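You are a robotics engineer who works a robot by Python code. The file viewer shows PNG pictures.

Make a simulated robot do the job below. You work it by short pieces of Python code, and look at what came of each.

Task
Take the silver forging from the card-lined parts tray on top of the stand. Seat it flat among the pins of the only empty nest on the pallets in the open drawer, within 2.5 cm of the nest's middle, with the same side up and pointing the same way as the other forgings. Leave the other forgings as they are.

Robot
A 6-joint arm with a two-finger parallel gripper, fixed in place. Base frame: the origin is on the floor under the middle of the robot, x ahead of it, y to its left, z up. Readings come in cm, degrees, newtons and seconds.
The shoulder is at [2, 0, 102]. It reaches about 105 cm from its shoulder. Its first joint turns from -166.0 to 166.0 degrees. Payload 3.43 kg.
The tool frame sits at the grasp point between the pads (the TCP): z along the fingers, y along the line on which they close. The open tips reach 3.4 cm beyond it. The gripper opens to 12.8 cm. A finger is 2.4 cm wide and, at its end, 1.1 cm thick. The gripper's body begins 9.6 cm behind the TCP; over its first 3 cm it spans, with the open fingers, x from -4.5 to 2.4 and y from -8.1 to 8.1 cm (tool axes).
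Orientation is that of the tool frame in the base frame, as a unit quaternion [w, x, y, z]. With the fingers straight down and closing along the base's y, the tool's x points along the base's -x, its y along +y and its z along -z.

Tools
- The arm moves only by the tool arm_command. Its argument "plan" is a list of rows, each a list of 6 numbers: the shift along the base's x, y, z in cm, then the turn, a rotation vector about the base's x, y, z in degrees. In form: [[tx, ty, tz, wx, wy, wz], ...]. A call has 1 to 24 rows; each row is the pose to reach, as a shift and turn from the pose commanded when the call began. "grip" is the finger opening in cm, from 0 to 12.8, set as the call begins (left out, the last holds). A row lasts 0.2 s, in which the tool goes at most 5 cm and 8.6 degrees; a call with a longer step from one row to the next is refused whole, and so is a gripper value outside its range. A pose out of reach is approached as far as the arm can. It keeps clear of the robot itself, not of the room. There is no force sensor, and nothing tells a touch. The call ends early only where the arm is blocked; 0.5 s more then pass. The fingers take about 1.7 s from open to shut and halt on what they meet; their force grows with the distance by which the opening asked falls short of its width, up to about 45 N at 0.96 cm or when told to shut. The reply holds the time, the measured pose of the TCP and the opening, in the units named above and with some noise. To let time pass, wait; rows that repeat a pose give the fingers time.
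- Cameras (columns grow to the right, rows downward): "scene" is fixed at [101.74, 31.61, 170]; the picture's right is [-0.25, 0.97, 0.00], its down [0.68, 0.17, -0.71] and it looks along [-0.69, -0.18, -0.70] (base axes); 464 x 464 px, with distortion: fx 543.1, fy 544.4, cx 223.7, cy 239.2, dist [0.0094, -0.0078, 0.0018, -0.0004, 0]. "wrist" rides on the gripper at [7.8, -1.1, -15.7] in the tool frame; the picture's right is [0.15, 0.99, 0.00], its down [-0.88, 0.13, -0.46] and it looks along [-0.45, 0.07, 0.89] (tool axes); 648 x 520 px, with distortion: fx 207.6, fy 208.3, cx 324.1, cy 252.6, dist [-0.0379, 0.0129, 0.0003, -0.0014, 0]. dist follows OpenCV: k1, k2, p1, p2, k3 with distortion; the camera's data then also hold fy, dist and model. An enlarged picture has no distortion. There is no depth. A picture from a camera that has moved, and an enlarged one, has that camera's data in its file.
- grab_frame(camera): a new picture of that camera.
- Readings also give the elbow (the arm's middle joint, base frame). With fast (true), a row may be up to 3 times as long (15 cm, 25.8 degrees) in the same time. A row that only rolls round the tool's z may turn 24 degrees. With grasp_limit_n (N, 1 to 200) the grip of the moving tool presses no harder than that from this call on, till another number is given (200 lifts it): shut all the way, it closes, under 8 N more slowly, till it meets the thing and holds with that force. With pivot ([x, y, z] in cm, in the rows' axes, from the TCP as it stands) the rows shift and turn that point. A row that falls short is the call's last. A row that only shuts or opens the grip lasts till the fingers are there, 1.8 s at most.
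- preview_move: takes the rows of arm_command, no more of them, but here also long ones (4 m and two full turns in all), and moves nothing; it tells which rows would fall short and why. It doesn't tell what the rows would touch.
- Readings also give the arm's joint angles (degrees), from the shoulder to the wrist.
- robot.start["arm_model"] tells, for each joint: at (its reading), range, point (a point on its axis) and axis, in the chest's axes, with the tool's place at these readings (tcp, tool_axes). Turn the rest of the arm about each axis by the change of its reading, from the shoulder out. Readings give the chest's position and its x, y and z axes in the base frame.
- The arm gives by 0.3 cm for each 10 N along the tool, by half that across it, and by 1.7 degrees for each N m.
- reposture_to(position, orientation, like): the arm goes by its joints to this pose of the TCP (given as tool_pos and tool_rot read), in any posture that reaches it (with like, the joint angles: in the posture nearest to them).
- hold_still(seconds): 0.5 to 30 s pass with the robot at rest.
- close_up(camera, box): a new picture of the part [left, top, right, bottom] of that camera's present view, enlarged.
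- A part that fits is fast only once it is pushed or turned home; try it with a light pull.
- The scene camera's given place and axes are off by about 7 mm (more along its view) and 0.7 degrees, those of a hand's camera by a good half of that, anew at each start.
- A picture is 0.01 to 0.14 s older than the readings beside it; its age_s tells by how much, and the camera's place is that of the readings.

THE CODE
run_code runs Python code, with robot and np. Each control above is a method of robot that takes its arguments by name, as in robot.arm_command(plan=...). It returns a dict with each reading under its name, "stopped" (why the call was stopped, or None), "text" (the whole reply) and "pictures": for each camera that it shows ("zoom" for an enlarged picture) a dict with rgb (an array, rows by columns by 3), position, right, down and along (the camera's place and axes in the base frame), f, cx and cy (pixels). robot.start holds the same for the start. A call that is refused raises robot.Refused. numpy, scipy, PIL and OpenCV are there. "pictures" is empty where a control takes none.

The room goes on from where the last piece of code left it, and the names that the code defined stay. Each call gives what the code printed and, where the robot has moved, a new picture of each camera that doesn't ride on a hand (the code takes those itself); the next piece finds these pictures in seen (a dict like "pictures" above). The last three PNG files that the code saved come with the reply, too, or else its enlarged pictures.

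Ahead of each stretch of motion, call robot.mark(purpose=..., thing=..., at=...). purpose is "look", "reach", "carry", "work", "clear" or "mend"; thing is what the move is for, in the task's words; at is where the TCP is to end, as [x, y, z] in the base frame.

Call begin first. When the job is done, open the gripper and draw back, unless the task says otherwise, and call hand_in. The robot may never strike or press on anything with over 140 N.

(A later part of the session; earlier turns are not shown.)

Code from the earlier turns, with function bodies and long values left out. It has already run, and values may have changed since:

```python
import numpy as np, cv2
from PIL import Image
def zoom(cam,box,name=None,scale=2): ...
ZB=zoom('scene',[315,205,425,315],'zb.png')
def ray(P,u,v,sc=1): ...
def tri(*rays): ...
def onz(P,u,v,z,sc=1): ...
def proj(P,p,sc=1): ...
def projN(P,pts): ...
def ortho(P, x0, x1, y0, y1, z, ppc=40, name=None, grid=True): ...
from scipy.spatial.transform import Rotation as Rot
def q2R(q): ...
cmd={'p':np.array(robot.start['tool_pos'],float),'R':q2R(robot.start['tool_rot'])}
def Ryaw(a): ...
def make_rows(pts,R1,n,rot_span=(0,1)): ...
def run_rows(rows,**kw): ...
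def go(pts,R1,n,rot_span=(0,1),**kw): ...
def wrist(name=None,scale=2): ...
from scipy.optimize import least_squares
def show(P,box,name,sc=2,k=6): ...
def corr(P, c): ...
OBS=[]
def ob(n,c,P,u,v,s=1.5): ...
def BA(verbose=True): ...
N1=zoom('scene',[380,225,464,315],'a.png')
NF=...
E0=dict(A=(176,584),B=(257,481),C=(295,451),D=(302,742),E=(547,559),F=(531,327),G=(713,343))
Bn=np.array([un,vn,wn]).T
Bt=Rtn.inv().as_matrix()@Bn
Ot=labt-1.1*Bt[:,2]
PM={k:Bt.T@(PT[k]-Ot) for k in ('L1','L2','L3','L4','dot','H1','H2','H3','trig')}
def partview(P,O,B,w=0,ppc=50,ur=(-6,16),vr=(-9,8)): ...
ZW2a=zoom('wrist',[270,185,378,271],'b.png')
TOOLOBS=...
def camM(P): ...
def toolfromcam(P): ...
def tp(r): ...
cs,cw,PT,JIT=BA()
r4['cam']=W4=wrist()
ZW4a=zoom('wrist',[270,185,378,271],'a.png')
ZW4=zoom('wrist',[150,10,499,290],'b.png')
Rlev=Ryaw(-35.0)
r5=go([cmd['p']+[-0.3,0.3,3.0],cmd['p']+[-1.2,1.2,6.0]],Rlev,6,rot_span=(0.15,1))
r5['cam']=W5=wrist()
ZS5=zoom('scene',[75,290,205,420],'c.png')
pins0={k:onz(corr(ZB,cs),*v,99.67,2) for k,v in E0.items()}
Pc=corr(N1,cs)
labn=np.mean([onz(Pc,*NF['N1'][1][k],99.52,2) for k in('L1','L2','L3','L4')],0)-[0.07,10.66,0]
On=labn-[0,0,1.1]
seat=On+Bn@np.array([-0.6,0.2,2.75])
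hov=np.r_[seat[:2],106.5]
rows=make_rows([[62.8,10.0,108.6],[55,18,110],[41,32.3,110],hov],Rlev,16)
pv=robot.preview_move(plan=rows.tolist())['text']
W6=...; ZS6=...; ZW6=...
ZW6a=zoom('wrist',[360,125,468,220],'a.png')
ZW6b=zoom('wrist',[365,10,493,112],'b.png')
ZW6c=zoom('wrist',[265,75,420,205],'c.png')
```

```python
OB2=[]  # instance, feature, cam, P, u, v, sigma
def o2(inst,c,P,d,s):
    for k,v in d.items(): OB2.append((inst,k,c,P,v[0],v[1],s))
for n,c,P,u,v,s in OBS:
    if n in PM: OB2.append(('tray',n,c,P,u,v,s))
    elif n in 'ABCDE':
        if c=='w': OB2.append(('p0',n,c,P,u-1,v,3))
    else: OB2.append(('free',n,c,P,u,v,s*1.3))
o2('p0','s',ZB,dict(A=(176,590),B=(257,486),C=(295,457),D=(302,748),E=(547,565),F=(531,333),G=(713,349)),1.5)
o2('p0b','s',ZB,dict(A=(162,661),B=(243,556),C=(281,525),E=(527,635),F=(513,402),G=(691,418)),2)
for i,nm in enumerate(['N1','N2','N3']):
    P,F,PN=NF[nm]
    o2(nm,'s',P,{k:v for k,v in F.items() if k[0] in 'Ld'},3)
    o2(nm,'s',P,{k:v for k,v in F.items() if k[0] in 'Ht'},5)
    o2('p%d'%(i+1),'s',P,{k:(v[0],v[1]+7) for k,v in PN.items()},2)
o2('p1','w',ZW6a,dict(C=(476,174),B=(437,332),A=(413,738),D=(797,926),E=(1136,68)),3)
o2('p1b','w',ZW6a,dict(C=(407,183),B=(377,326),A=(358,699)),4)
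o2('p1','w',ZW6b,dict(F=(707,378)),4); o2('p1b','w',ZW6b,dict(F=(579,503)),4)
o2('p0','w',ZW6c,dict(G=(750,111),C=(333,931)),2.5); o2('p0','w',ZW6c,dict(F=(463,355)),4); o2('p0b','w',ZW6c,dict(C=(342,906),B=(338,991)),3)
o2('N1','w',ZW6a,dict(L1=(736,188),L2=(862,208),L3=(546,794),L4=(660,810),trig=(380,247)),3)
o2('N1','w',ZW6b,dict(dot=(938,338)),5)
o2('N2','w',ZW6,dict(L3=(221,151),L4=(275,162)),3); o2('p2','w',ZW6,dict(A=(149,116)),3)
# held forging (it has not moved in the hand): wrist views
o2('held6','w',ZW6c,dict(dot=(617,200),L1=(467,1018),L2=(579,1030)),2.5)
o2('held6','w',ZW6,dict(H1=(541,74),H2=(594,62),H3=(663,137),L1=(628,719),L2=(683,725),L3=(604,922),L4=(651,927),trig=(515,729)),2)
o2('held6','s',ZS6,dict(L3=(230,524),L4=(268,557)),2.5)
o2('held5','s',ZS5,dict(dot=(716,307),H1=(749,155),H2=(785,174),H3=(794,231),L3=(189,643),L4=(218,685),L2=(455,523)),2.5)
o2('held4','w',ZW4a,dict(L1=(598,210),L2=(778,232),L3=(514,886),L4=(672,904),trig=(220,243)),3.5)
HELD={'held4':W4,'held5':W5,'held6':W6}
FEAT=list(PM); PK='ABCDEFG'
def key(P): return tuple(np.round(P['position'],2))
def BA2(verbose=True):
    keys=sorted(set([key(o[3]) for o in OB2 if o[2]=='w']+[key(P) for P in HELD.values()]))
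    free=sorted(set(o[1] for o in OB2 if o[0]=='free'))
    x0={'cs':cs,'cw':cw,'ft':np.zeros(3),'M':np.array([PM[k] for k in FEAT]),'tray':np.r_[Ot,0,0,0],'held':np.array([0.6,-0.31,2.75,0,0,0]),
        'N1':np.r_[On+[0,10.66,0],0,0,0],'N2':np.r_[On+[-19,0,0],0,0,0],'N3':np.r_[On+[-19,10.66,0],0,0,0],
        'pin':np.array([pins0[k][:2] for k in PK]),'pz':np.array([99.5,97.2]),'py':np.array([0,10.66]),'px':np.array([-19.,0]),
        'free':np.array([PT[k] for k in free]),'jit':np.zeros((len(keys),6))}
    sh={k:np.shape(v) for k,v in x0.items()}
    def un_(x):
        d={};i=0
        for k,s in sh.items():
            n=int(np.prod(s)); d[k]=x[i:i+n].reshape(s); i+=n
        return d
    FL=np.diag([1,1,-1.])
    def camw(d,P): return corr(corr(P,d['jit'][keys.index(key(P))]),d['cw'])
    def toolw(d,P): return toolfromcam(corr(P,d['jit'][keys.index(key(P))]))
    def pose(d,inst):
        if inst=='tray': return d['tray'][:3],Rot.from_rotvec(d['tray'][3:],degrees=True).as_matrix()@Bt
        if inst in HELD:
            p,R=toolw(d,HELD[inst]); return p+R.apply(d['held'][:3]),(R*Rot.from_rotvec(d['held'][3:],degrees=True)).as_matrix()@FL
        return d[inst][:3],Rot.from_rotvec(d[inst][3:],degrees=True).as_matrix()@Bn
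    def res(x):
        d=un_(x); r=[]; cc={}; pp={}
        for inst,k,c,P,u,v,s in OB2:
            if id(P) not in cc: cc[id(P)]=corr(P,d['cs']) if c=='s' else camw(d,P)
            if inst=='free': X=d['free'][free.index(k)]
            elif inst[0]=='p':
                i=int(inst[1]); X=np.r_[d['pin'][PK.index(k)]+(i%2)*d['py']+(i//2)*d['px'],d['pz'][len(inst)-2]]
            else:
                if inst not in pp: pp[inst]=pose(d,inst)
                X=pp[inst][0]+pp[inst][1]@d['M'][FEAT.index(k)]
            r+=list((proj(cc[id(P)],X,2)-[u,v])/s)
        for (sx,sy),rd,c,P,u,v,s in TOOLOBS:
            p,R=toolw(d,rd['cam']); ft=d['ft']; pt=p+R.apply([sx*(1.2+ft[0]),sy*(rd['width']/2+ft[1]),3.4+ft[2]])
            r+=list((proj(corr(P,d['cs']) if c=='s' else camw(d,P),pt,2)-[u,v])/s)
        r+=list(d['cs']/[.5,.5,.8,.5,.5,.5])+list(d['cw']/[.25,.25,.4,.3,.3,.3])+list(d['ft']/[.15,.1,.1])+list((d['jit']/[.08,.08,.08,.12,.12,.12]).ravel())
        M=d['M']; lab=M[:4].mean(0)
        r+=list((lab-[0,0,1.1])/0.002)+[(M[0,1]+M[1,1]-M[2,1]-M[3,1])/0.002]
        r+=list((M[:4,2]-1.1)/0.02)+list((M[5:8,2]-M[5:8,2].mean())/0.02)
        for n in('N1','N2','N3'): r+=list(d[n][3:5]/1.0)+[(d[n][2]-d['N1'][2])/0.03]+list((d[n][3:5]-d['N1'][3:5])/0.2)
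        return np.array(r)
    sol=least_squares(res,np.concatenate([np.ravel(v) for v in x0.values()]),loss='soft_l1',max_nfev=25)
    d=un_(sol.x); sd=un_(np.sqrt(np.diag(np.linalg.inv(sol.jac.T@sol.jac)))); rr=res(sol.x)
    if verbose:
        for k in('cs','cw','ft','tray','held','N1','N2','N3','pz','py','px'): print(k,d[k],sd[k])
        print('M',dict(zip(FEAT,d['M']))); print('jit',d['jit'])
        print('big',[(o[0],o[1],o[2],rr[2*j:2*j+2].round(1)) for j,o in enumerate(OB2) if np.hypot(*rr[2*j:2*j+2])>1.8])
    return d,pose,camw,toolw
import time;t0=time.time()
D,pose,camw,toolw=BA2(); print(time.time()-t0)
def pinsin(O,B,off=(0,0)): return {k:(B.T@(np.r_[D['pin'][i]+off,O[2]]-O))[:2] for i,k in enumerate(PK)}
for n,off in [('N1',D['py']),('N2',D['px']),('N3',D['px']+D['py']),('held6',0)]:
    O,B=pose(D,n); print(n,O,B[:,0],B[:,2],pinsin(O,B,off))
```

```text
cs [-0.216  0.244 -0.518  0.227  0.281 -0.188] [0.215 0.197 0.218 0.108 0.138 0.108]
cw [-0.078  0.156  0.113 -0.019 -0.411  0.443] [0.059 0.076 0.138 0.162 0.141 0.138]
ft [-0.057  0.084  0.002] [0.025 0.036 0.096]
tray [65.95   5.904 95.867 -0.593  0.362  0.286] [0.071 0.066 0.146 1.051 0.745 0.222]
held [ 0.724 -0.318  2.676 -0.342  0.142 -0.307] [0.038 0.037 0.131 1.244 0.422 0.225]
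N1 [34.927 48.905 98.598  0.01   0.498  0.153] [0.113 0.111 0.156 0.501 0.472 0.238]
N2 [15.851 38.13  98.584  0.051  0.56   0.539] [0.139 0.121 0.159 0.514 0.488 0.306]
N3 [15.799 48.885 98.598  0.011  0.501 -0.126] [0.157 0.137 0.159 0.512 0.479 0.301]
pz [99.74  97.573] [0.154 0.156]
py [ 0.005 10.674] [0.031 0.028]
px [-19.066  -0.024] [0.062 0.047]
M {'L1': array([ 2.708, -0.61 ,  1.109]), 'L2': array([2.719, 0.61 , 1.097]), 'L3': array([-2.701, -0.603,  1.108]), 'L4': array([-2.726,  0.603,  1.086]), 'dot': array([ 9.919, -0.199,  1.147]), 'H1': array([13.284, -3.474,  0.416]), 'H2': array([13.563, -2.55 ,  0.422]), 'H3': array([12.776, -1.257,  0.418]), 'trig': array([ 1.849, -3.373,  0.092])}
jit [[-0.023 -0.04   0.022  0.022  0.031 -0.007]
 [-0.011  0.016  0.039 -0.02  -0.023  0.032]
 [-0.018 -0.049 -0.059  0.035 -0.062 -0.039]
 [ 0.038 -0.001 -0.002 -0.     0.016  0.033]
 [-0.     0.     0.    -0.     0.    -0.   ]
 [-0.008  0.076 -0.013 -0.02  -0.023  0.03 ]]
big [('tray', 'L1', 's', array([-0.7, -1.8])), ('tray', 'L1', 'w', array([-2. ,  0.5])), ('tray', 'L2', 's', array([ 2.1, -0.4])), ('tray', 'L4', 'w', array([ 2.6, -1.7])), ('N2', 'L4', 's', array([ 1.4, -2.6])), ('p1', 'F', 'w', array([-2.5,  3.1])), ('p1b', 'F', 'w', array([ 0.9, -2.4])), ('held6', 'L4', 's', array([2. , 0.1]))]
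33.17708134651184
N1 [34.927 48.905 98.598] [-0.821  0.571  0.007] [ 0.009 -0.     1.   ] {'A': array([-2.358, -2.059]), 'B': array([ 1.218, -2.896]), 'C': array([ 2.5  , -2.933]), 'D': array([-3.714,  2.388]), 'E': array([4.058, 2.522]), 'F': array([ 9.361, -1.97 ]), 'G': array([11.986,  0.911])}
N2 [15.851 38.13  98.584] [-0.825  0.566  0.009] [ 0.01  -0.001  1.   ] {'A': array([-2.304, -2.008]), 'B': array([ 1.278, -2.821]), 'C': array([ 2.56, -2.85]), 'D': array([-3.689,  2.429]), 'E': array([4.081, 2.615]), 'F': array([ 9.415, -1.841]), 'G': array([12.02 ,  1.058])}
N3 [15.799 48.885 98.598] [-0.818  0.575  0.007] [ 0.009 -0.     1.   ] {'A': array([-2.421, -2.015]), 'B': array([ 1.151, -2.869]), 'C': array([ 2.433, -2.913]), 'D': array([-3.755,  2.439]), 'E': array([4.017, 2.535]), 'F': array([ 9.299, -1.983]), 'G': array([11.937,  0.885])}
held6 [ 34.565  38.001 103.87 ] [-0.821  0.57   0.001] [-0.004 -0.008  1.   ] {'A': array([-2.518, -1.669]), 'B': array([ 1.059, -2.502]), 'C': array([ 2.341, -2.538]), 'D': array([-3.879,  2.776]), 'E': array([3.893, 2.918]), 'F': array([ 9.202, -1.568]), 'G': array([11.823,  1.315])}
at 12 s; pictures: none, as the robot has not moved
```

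```python
O4,B4=pose(D,'held4')
pm={k:np.mean([pinsin(*pose(D,n),off)[k] for n,off in [('N1',D['py']),('N1',D['py']),('N3',D['px']+D['py']),('N2',D['px'])]],0) for k in PK}
print(pm)
def overlay(P,O,B,pins,name,ur=(-6,15),vr=(-8,6),ppc=55,w=0):
    I,d,f=partview(P,O,B,w,ppc,ur,vr)
    for k,p in pins.items():
        c=f(p[0],p[1]); rr=0.29*ppc; d.ellipse([c[0]-rr,c[1]-rr,c[0]+rr,c[1]+rr],outline=(0,0,255),width=1); d.text(c,k,fill=(0,0,255))
    I.save(name)
overlay(camw(D,ZW4),O4,B4,pm,'a.png')
Ot2,Bt2=pose(D,'tray')
overlay(camw(D,ZW2a),Ot2,Bt2,pm,'b.png',ur=(-6,5),vr=(-5,5),ppc=95)
O1,B1=pose(D,'N1')
overlay(camw(D,ZW6a),O1,B1,pinsin(O1,B1,D['py']),'c.png',ur=(-6,5),vr=(-5,5),ppc=95)
```

```text
{'A': array([-2.361, -2.035]), 'B': array([ 1.216, -2.87 ]), 'C': array([ 2.498, -2.907]), 'D': array([-3.718,  2.411]), 'E': array([4.054, 2.548]), 'F': array([ 9.359, -1.941]), 'G': array([11.982,  0.941])}
at 12 s; pictures: a.png, b.png, c.png
```

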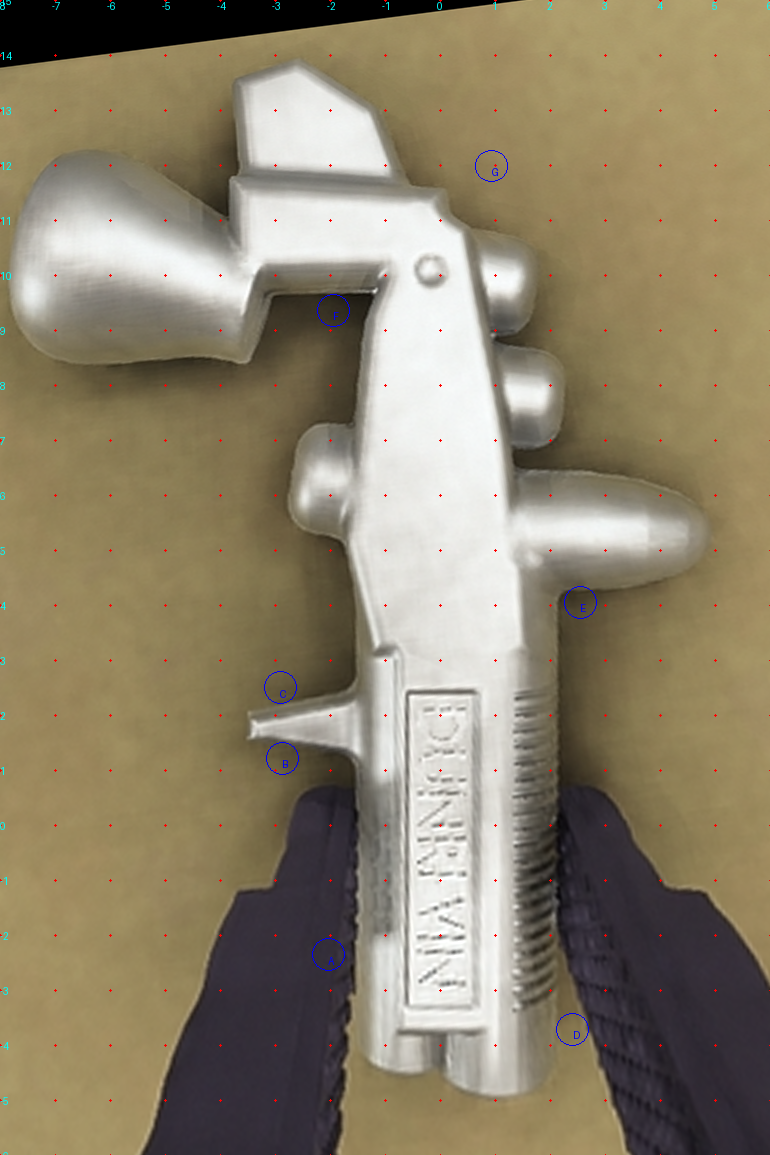

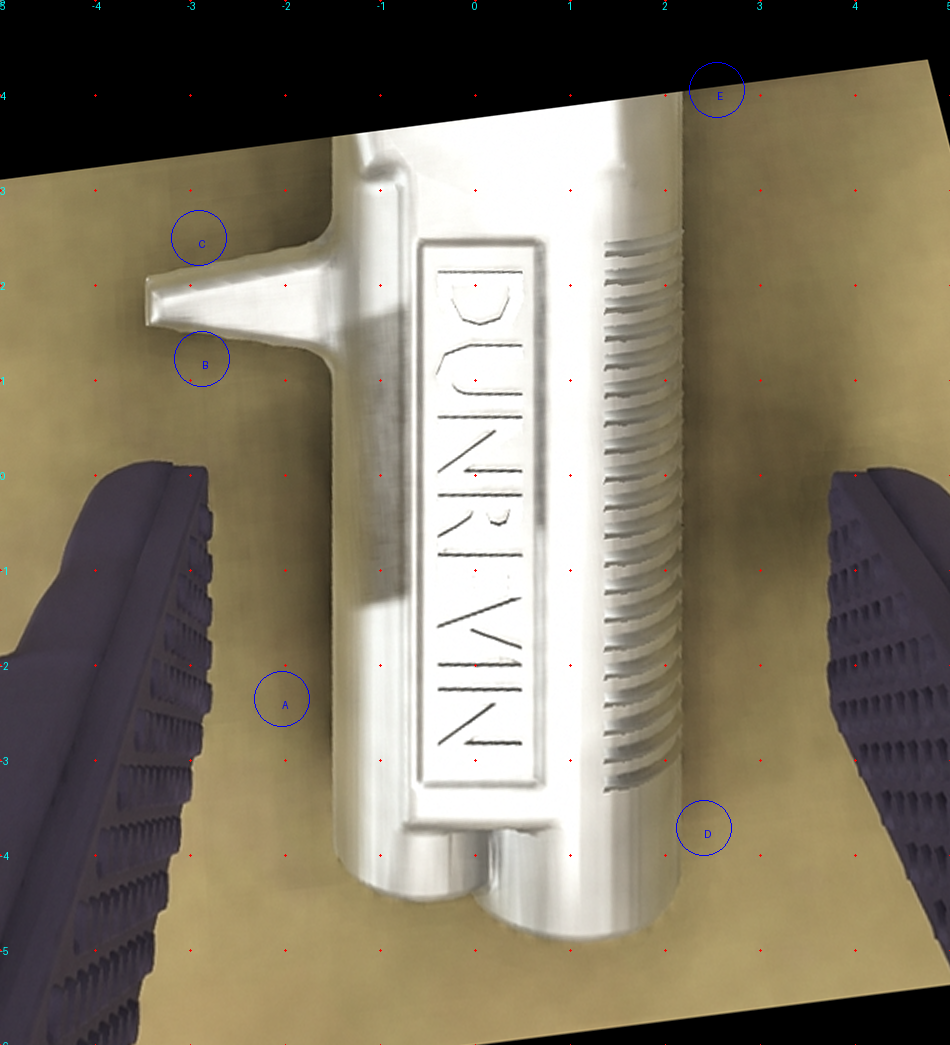

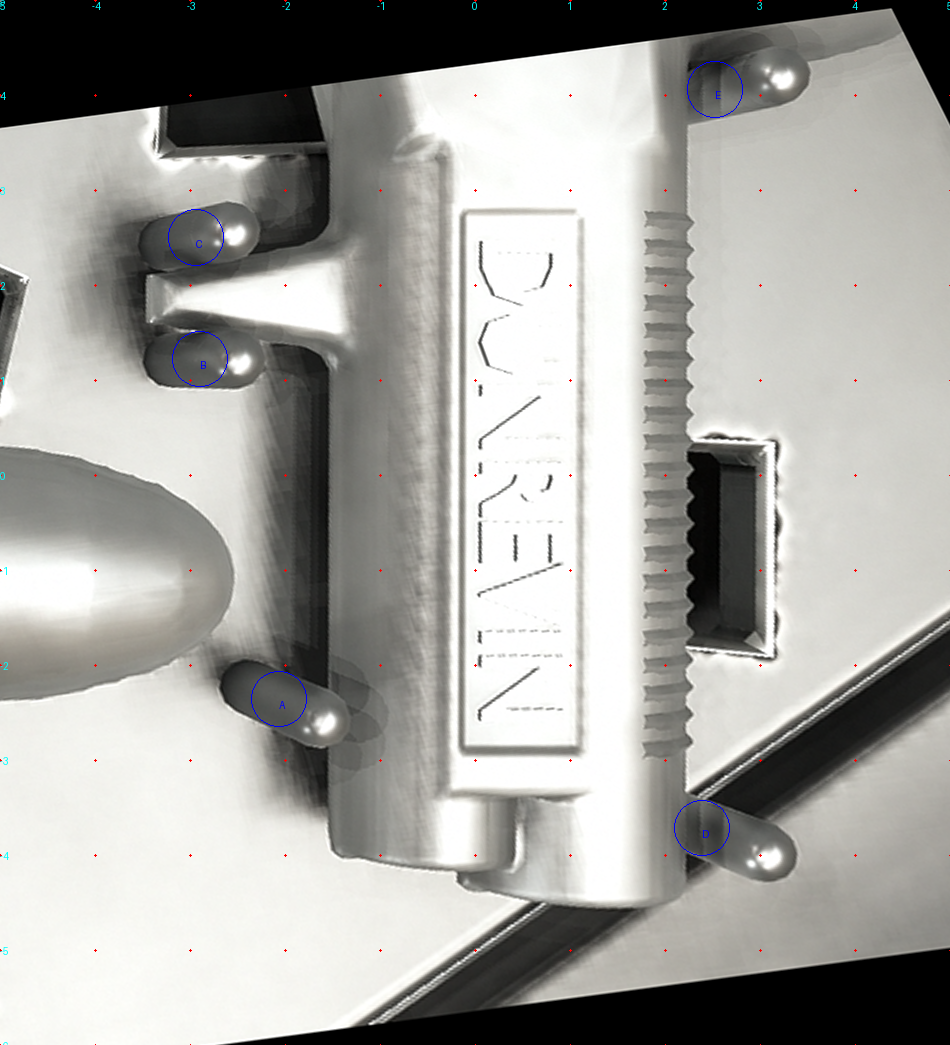

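```python
def target(D,pose):
    O1,B1=pose(D,'N1')
    return O1-np.r_[D['py'],0]+B1@np.array([0.02,-0.08,0]),B1
Otg,Btg=target(D,pose); O6,B6=pose(D,'held6')
dl=Otg-O6; print(dl)
seat=cmd['p']+dl
robot.mark(purpose='carry',thing='silver forging into the empty nest',at=[float(x) for x in seat])
r7=go([cmd['p']+[dl[0]*0.85,dl[1]*0.85,-1.4],cmd['p']+[dl[0],dl[1],-2.9]],Rlev,5)
r7['cam']=W7=wrist()
ZW7=zoom('wrist',[150,10,499,290])
ZW7a=zoom('wrist',[265,140,385,236],'a.png')
ZW7b=zoom('wrist',[275,45,395,141],'b.png')
ZS7=zoom('scene',[325,225,410,310],'c.png')
print(toolfromcam(W7)[0]-toolfromcam(W6)[0])
```

```text
[ 0.295  0.176 -5.271]
t: 13.6
tool_pos: [35.63, 38.2, 103.65]
tool_rot: [0.003, 0.301, 0.954, 0.0]
width: 3.53
joint angles: [-48.7, 11.8, 0.0, 100.1, -0.2, 68.0, 83.8]
elbow: [9.99, 9.04, 140.21]
joints allow a turn about the tool's z of: [80.0, -250.0]
chest position: [0.05, 0.06, 101.89]
chest axes: [[1.0, 0.0001, -0.0003], [-0.0001, 1.0, -0.0001], [0.0003, 0.0001, 1.0]]
cmd [ 35.667  38.137 103.6  ] stopped None
[ 0.321  0.248 -3.002]
at 14 s; pictures: scene, a.png, b.png, c.png
```

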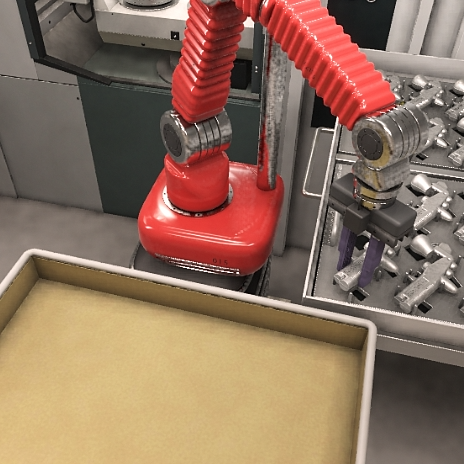

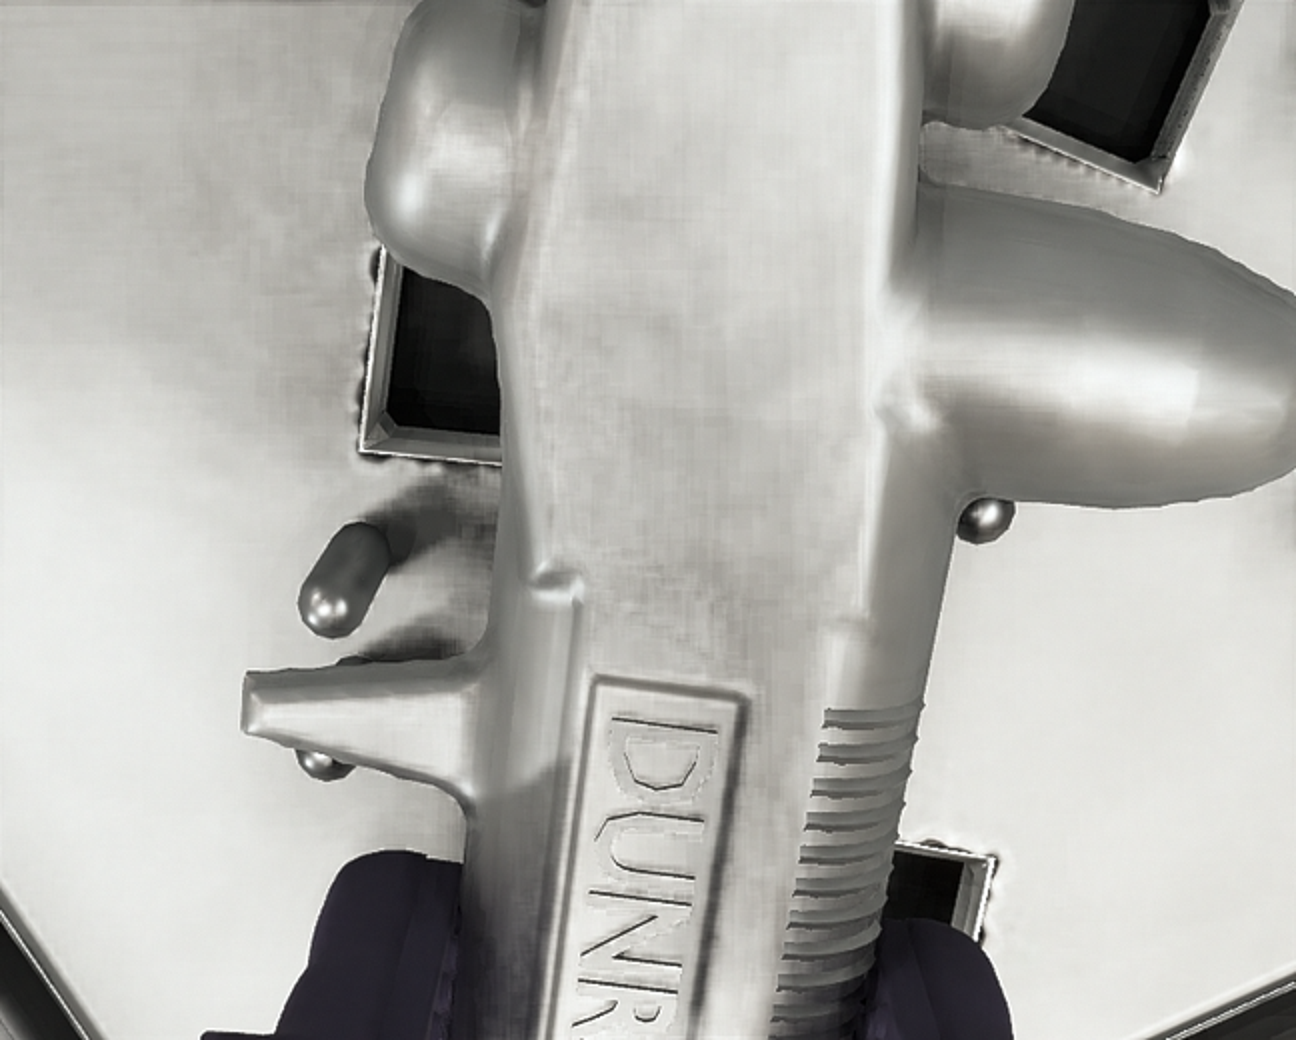

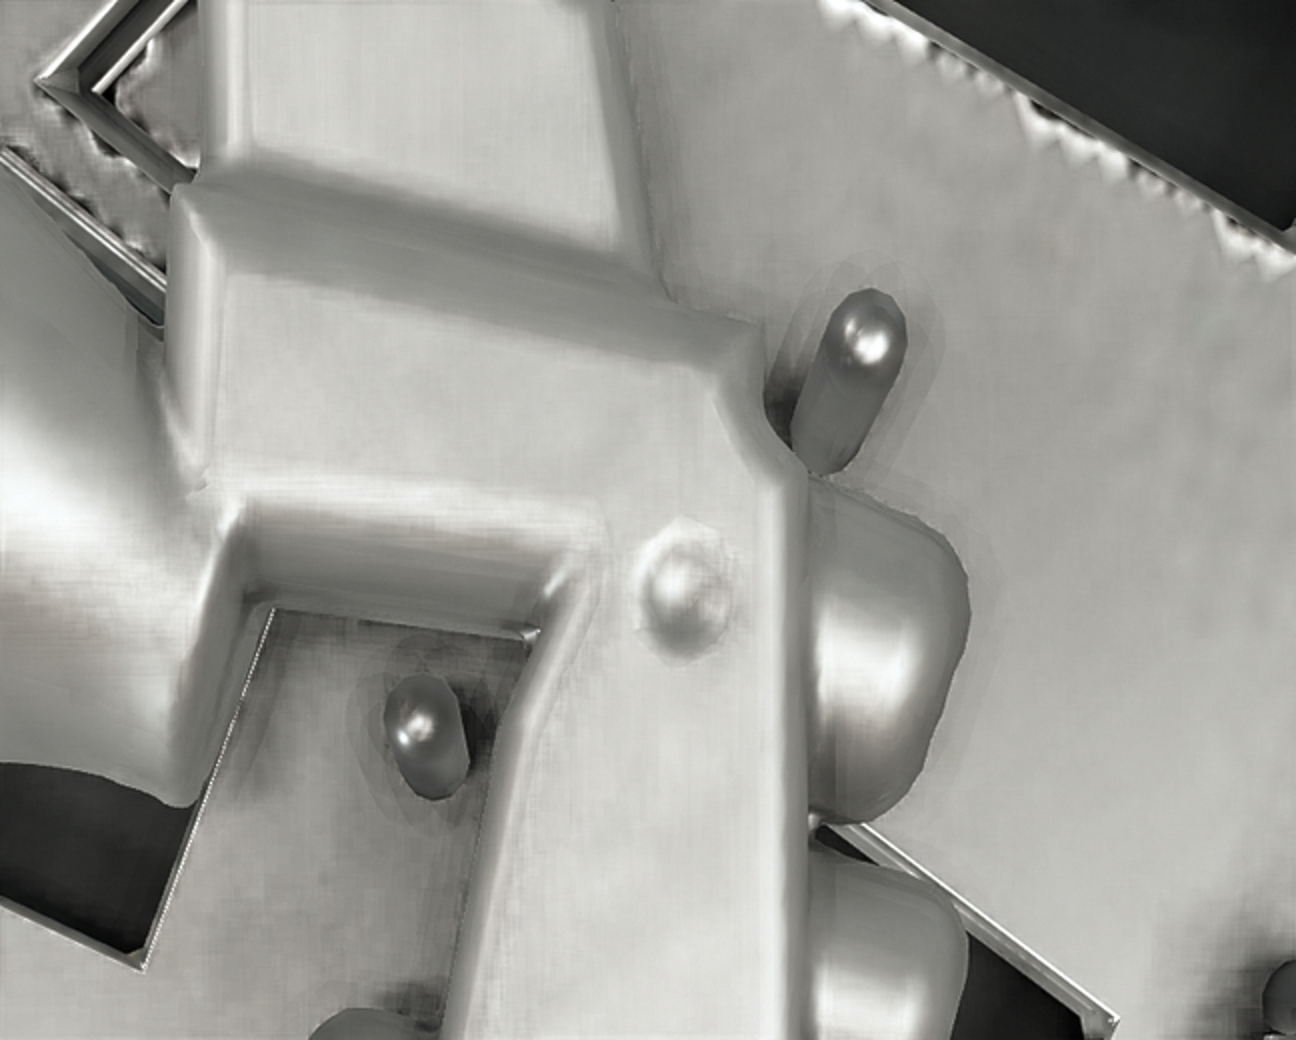

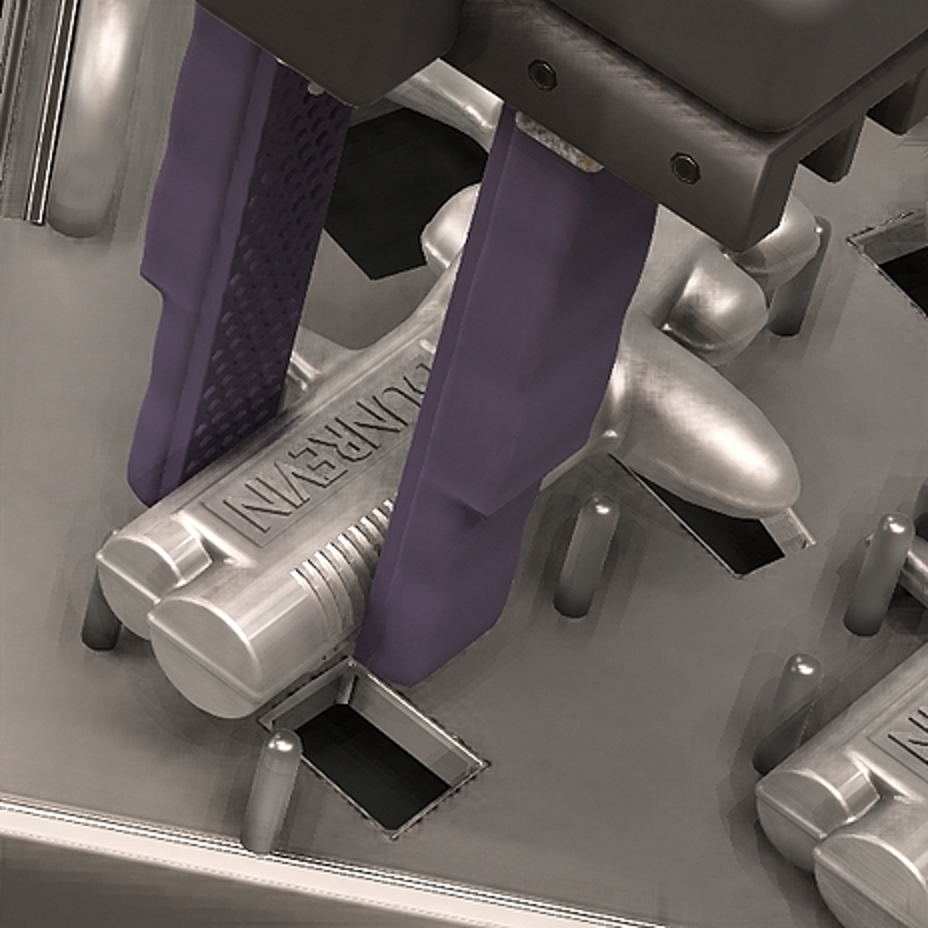

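```python
o2('p0','w',ZW7a,dict(C=(329,607),B=(324,753),E=(986,517)),2.5); o2('p0b','w',ZW7a,dict(C=(361,549)),3)
o2('p0','w',ZW7b,dict(G=(867,331),F=(421,716)),3); o2('p0b','w',ZW7b,dict(G=(826,434),F=(435,762)),3.5)
o2('held7','w',ZW7a,dict(L1=(592,676),L2=(753,695),trig=(253,705)),3)
o2('held7','w',ZW7b,dict(dot=(682,591)),4)
o2('held7','s',ZS7,dict(L3=(199,502),L4=(253,548)),3.5)
HELD['held7']=W7
D,pose,camw,toolw=BA2()
for n,off in [('N1',D['py']),('N2',D['px']),('N3',D['px']+D['py']),('held7',0)]:
    O,B=pose(D,n); print(n,O,B[:,0],B[:,2],pinsin(O,B,off))
Otg,Btg=target(D,pose); O7,B7=pose(D,'held7'); print(Otg-O7,B7.T@(Otg-O7),Rot.from_matrix(Btg@B7.T).as_rotvec(degrees=True))
```

```text
cs [-0.218  0.296 -0.482  0.247  0.282 -0.159] [0.199 0.195 0.196 0.107 0.125 0.096]
cw [-0.065  0.167  0.132  0.013 -0.446  0.471] [0.057 0.075 0.136 0.158 0.134 0.122]
ft [-0.058  0.08   0.   ] [0.025 0.036 0.096]
tray [65.949  5.899 95.861 -0.621  0.385  0.193] [0.07  0.066 0.144 1.036 0.74  0.212]
held [ 0.721 -0.319  2.67  -0.264  0.109 -0.199] [0.038 0.036 0.131 1.184 0.41  0.211]
N1 [34.964 48.89  98.586  0.017  0.52   0.056] [0.088 0.084 0.148 0.501 0.474 0.228]
N2 [15.888 38.131 98.573  0.058  0.583  0.457] [0.112 0.094 0.151 0.514 0.49  0.296]
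N3 [15.842 48.88  98.586  0.017  0.521 -0.209] [0.129 0.106 0.151 0.512 0.481 0.291]
pz [99.735 97.548] [0.145 0.147]
py [ 0.014 10.668] [0.029 0.024]
px [-19.055  -0.015] [0.056 0.043]
M {'L1': array([ 2.704, -0.613,  1.109]), 'L2': array([2.718, 0.613, 1.097]), 'L3': array([-2.698, -0.602,  1.108]), 'L4': array([-2.724,  0.602,  1.086]), 'dot': array([ 9.906, -0.212,  1.149]), 'H1': array([13.271, -3.486,  0.416]), 'H2': array([13.551, -2.563,  0.422]), 'H3': array([12.766, -1.27 ,  0.418]), 'trig': array([ 1.842, -3.372,  0.092])}
jit [[-0.02  -0.023  0.045  0.013  0.032  0.001]
 [-0.009 -0.018 -0.031  0.02  -0.014  0.016]
 [-0.003  0.019  0.039 -0.029 -0.013  0.027]
 [-0.016 -0.046 -0.051  0.033 -0.064 -0.044]
 [ 0.04   0.004  0.002  0.002  0.021  0.026]
 [ 0.    -0.     0.    -0.    -0.    -0.   ]
 [-0.013  0.074 -0.008 -0.02  -0.025  0.025]]
big [('tray', 'L1', 's', array([-0.7, -1.9])), ('tray', 'L1', 'w', array([-2. ,  0.5])), ('tray', 'L2', 's', array([ 2.2, -0.3])), ('tray', 'L4', 'w', array([ 2.7, -1.7])), ('N2', 'L4', 's', array([ 1.4, -2.6])), ('p1', 'F', 'w', array([-2.5,  3.2])), ('p1b', 'F', 'w', array([ 0.6, -2. ])), ('held6', 'L4', 's', array([ 1.8, -0.1])), ('p0', 'E', 'w', array([-0.7, -2.1])), ('p0b', 'C', 'w', array([-0.5,  3.1])), ('p0', 'G', 'w', array([-0.1,  1.8])), ('p0b', 'G', 'w', array([ 0.8, -3.3]))]
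N1 [34.964 48.89  98.586] [-0.82   0.573  0.008] [ 0.009 -0.     1.   ] {'A': array([-2.361, -2.053]), 'B': array([ 1.212, -2.9  ]), 'C': array([ 2.502, -2.939]), 'D': array([-3.714,  2.393]), 'E': array([4.043, 2.526]), 'F': array([ 9.347, -1.978]), 'G': array([11.98 ,  0.893])}
N2 [15.888 38.131 98.573] [-0.824  0.567  0.009] [ 0.01  -0.001  1.   ] {'A': array([-2.309, -2.003]), 'B': array([ 1.27 , -2.825]), 'C': array([ 2.56 , -2.855]), 'D': array([-3.693,  2.433]), 'E': array([4.063, 2.621]), 'F': array([ 9.398, -1.846]), 'G': array([12.01 ,  1.043])}
N3 [15.842 48.88  98.586] [-0.817  0.576  0.008] [ 0.009 -0.     1.   ] {'A': array([-2.427, -2.008]), 'B': array([ 1.141, -2.871]), 'C': array([ 2.431, -2.916]), 'D': array([-3.76 ,  2.444]), 'E': array([3.998, 2.542]), 'F': array([ 9.281, -1.987]), 'G': array([11.927,  0.872])}
held7 [ 34.885  38.246 100.93 ] [-0.819  0.573 -0.001] [-0.004 -0.005  1.   ] {'A': array([-2.43 , -2.033]), 'B': array([ 1.142, -2.884]), 'C': array([ 2.431, -2.924]), 'D': array([-3.779,  2.414]), 'E': array([3.979, 2.539]), 'F': array([ 9.278, -1.971]), 'G': array([11.914,  0.897])}
[ 0.003 -0.078 -2.343] [-0.045 -0.077 -2.343] [-0.248  0.766  0.064]
at 14 s; pictures: none, as the robot has not moved
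```

```python
seat=cmd['p']+[0.005,-0.065,-2.3]
robot.mark(purpose='carry',thing='silver forging into the empty nest',at=[float(x) for x in seat])
r8=go([cmd['p']+[0.005,-0.06,-0.5],seat],Rlev,7)
r8['cam']=W8=wrist()
ZW8=zoom('wrist',[150,10,499,290],'b.png')
ZW8a=zoom('wrist',[265,140,385,236],'a.png')
ZW8b=zoom('wrist',[275,45,395,141])
ZS8=zoom('scene',[325,225,410,310],'c.png')
print(toolfromcam(W8)[0]-toolfromcam(W7)[0])
```

```text
t: 15.4
tool_pos: [35.57, 37.91, 101.37]
tool_rot: [0.003, 0.301, 0.954, 0.0]
width: 3.53
joint angles: [-48.6, 12.6, 0.0, 102.4, -0.2, 64.8, 83.8]
elbow: [10.43, 9.35, 139.89]
joints allow a turn about the tool's z of: [80.0, -250.0]
chest position: [0.05, 0.06, 101.89]
chest axes: [[1.0, 0.0, -0.0003], [0.0, 1.0, -0.0001], [0.0003, 0.0001, 1.0]]
cmd [ 35.672  38.072 101.3  ] stopped None
[-0.168 -0.169 -2.378]
at 15 s; pictures: scene, b.png, a.png, c.png
```

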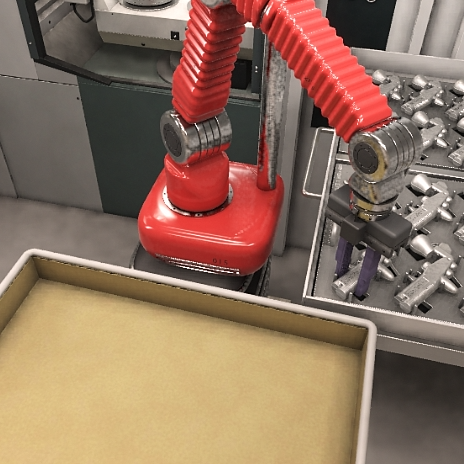

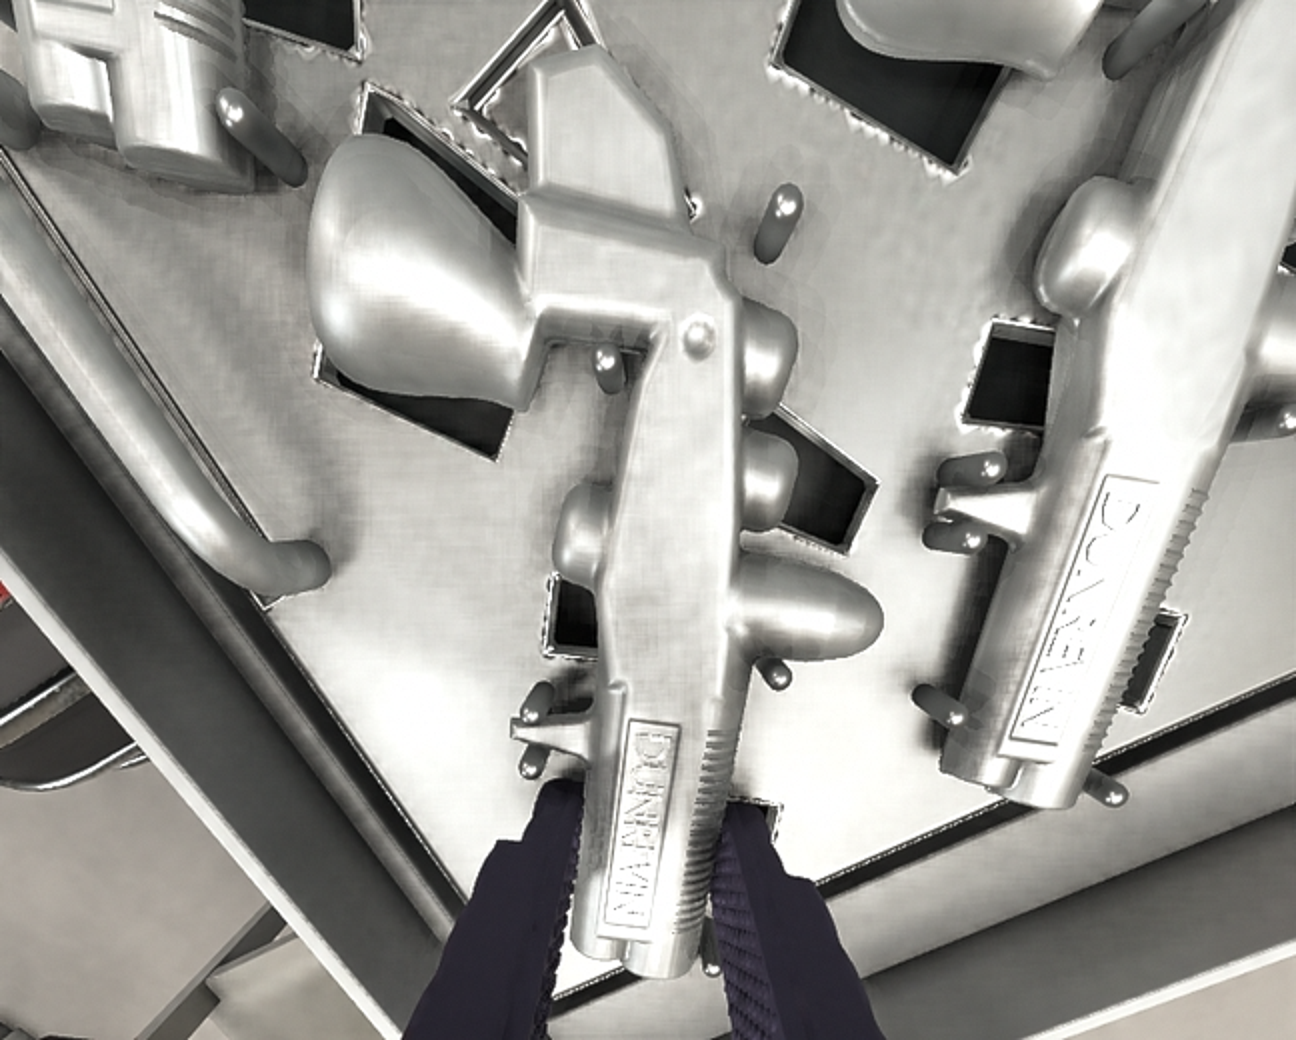

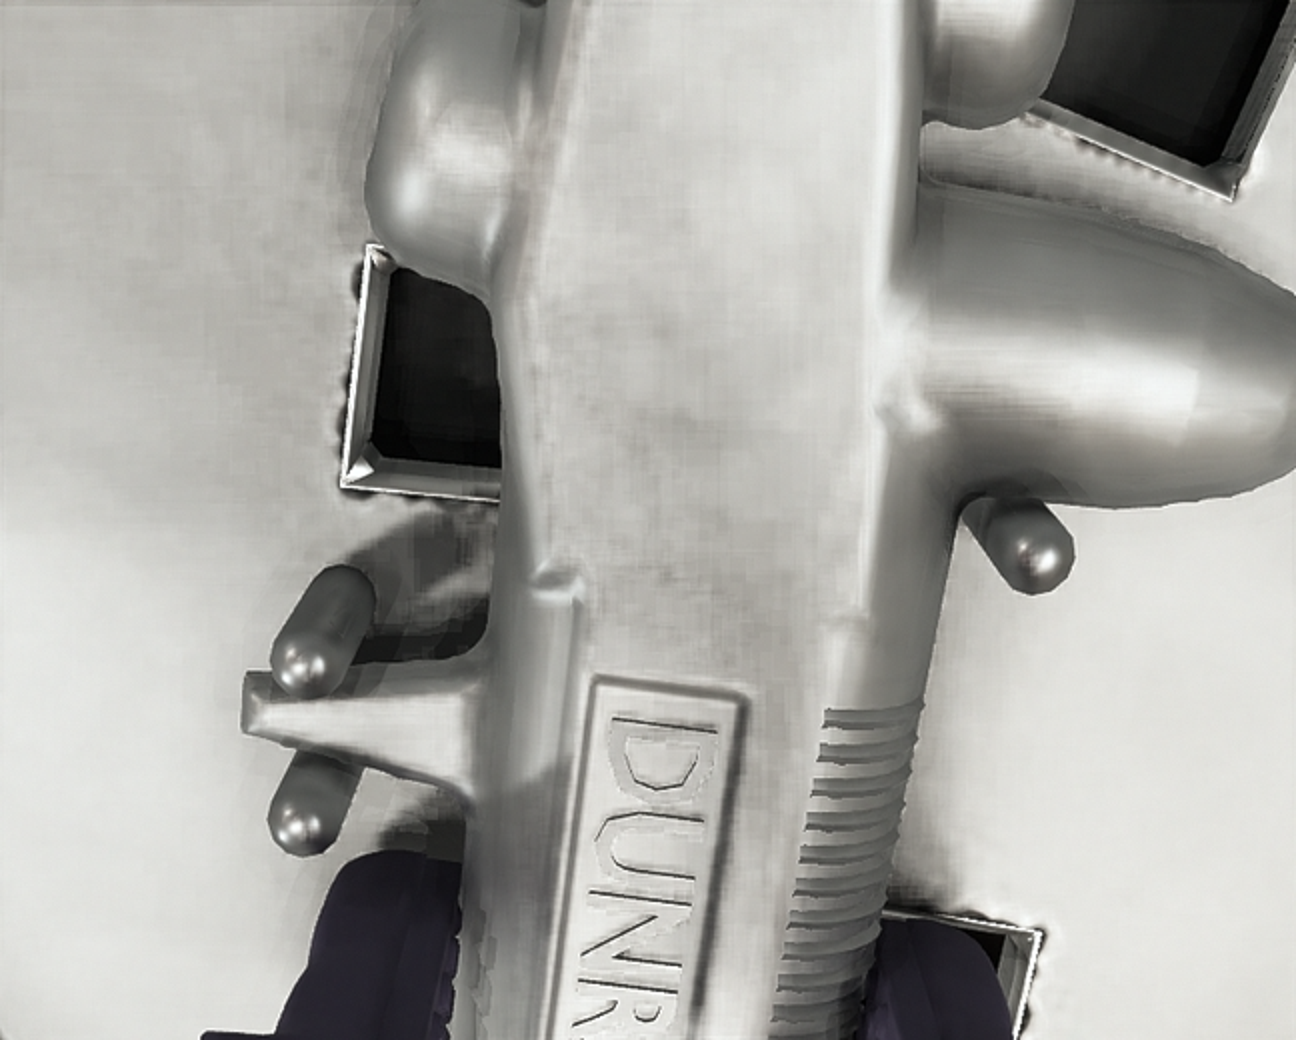

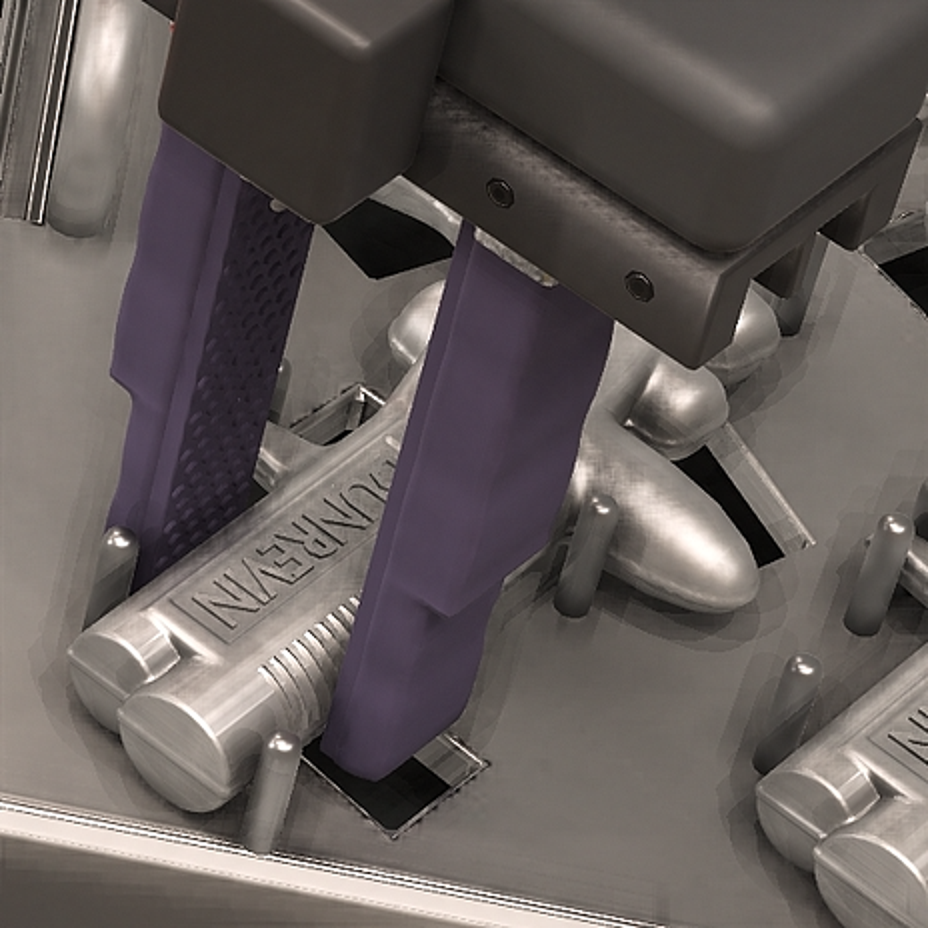

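```python
O1,B1=pose(D,'N1'); Os=O1-np.r_[D['py'],0]
Pc=corr(ZS8,D['cs'])
for dz in (0,0.2):
    print(dz,[proj(Pc,Os+[0,0,dz]+B1@D['M'][FEAT.index(k)],2) for k in('L3','L4')],'seen (171,603),(226,647)')
# image match: the neighbour's picture moved over by one pitch, beside the held forging
I1,_,_=partview(corr(N1,D['cs']),O1,B1,0.3,45,(-7,10),(-5,7))
I2,_,_=partview(Pc,Os,B1,0.3,45,(-7,10),(-5,7))
Image.fromarray(np.hstack([np.array(I1),np.array(I2)])).save('a.png')
```

```text
0 [array([174.526, 609.84 ]), array([232.111, 655.585])] seen (171,603),(226,647)
0.2 [array([176.498, 601.436]), array([234.183, 647.192])] seen (171,603),(226,647)
at 15 s; pictures: a.png
```

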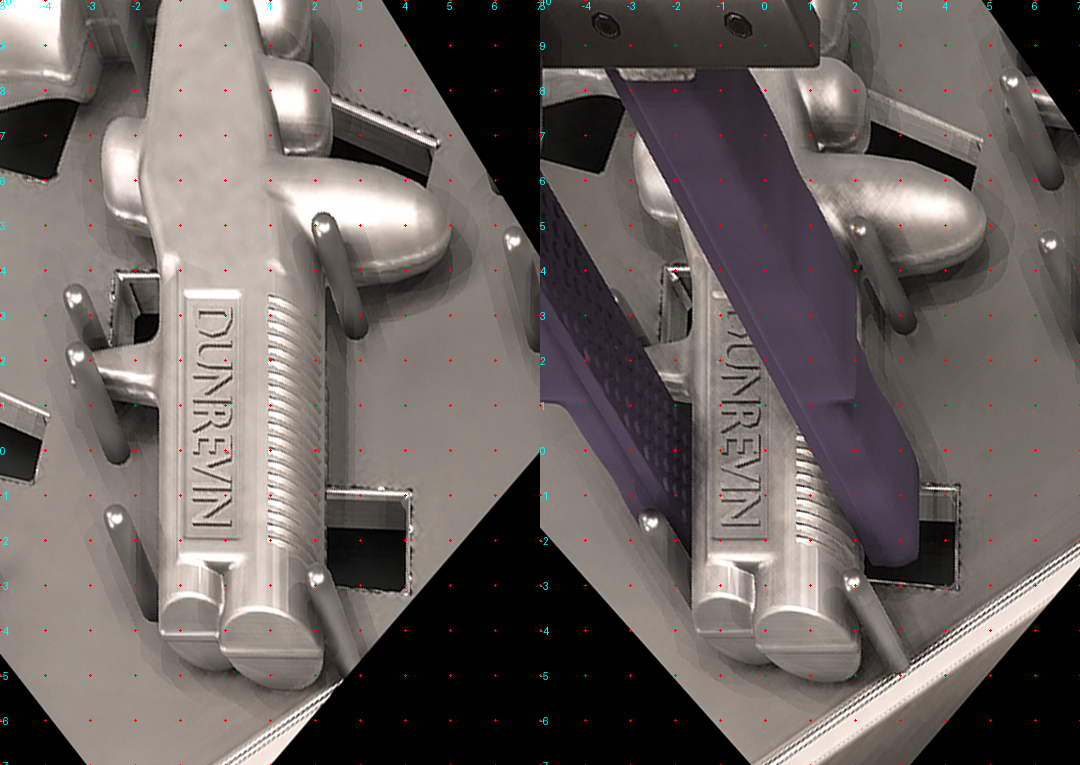

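```python
up=cmd['p']+[0,0,14]
robot.mark(purpose='clear',thing='silver forging in its nest',at=[float(x) for x in up])
r9=run_rows(np.zeros((1,6)),grip=4.8)
if r9['width']>4.4:
    r10=go([up],Rlev,8)
    W10=wrist('a.png')
    ZW10=zoom('wrist',[230,40,480,240],'b.png')
    ZS10=zoom('scene',[324,190,464,330],'c.png')
```

```text
t: 16.2
tool_pos: [35.66, 38.08, 101.4]
tool_rot: [0.003, 0.301, 0.954, 0.0]
width: 4.82
joint angles: [-48.7, 12.7, 0.0, 102.2, -0.2, 64.9, 83.8]
elbow: [10.43, 9.35, 139.89]
joints allow a turn about the tool's z of: [80.0, -250.0]
chest position: [0.04, 0.05, 101.89]
chest axes: [[1.0, 0.0, -0.0002], [0.0, 1.0, -0.0001], [0.0002, 0.0001, 1.0]]
cmd [ 35.672  38.072 101.3  ] stopped None
t: 18.2
tool_pos: [35.66, 38.04, 115.41]
tool_rot: [0.003, 0.301, 0.954, 0.0]
width: 4.82
joint angles: [-48.6, 9.3, 0.0, 86.4, -0.2, 84.1, 83.7]
elbow: [8.68, 7.69, 140.87]
joints allow a turn about the tool's z of: [80.0, -250.0]
chest position: [0.04, 0.05, 101.89]
chest axes: [[1.0, 0.0, -0.0002], [0.0, 1.0, -0.0001], [0.0002, 0.0001, 1.0]]
cmd [ 35.672  38.072 115.3  ] stopped None
at 18 s; pictures: scene, a.png, b.png, c.png
```

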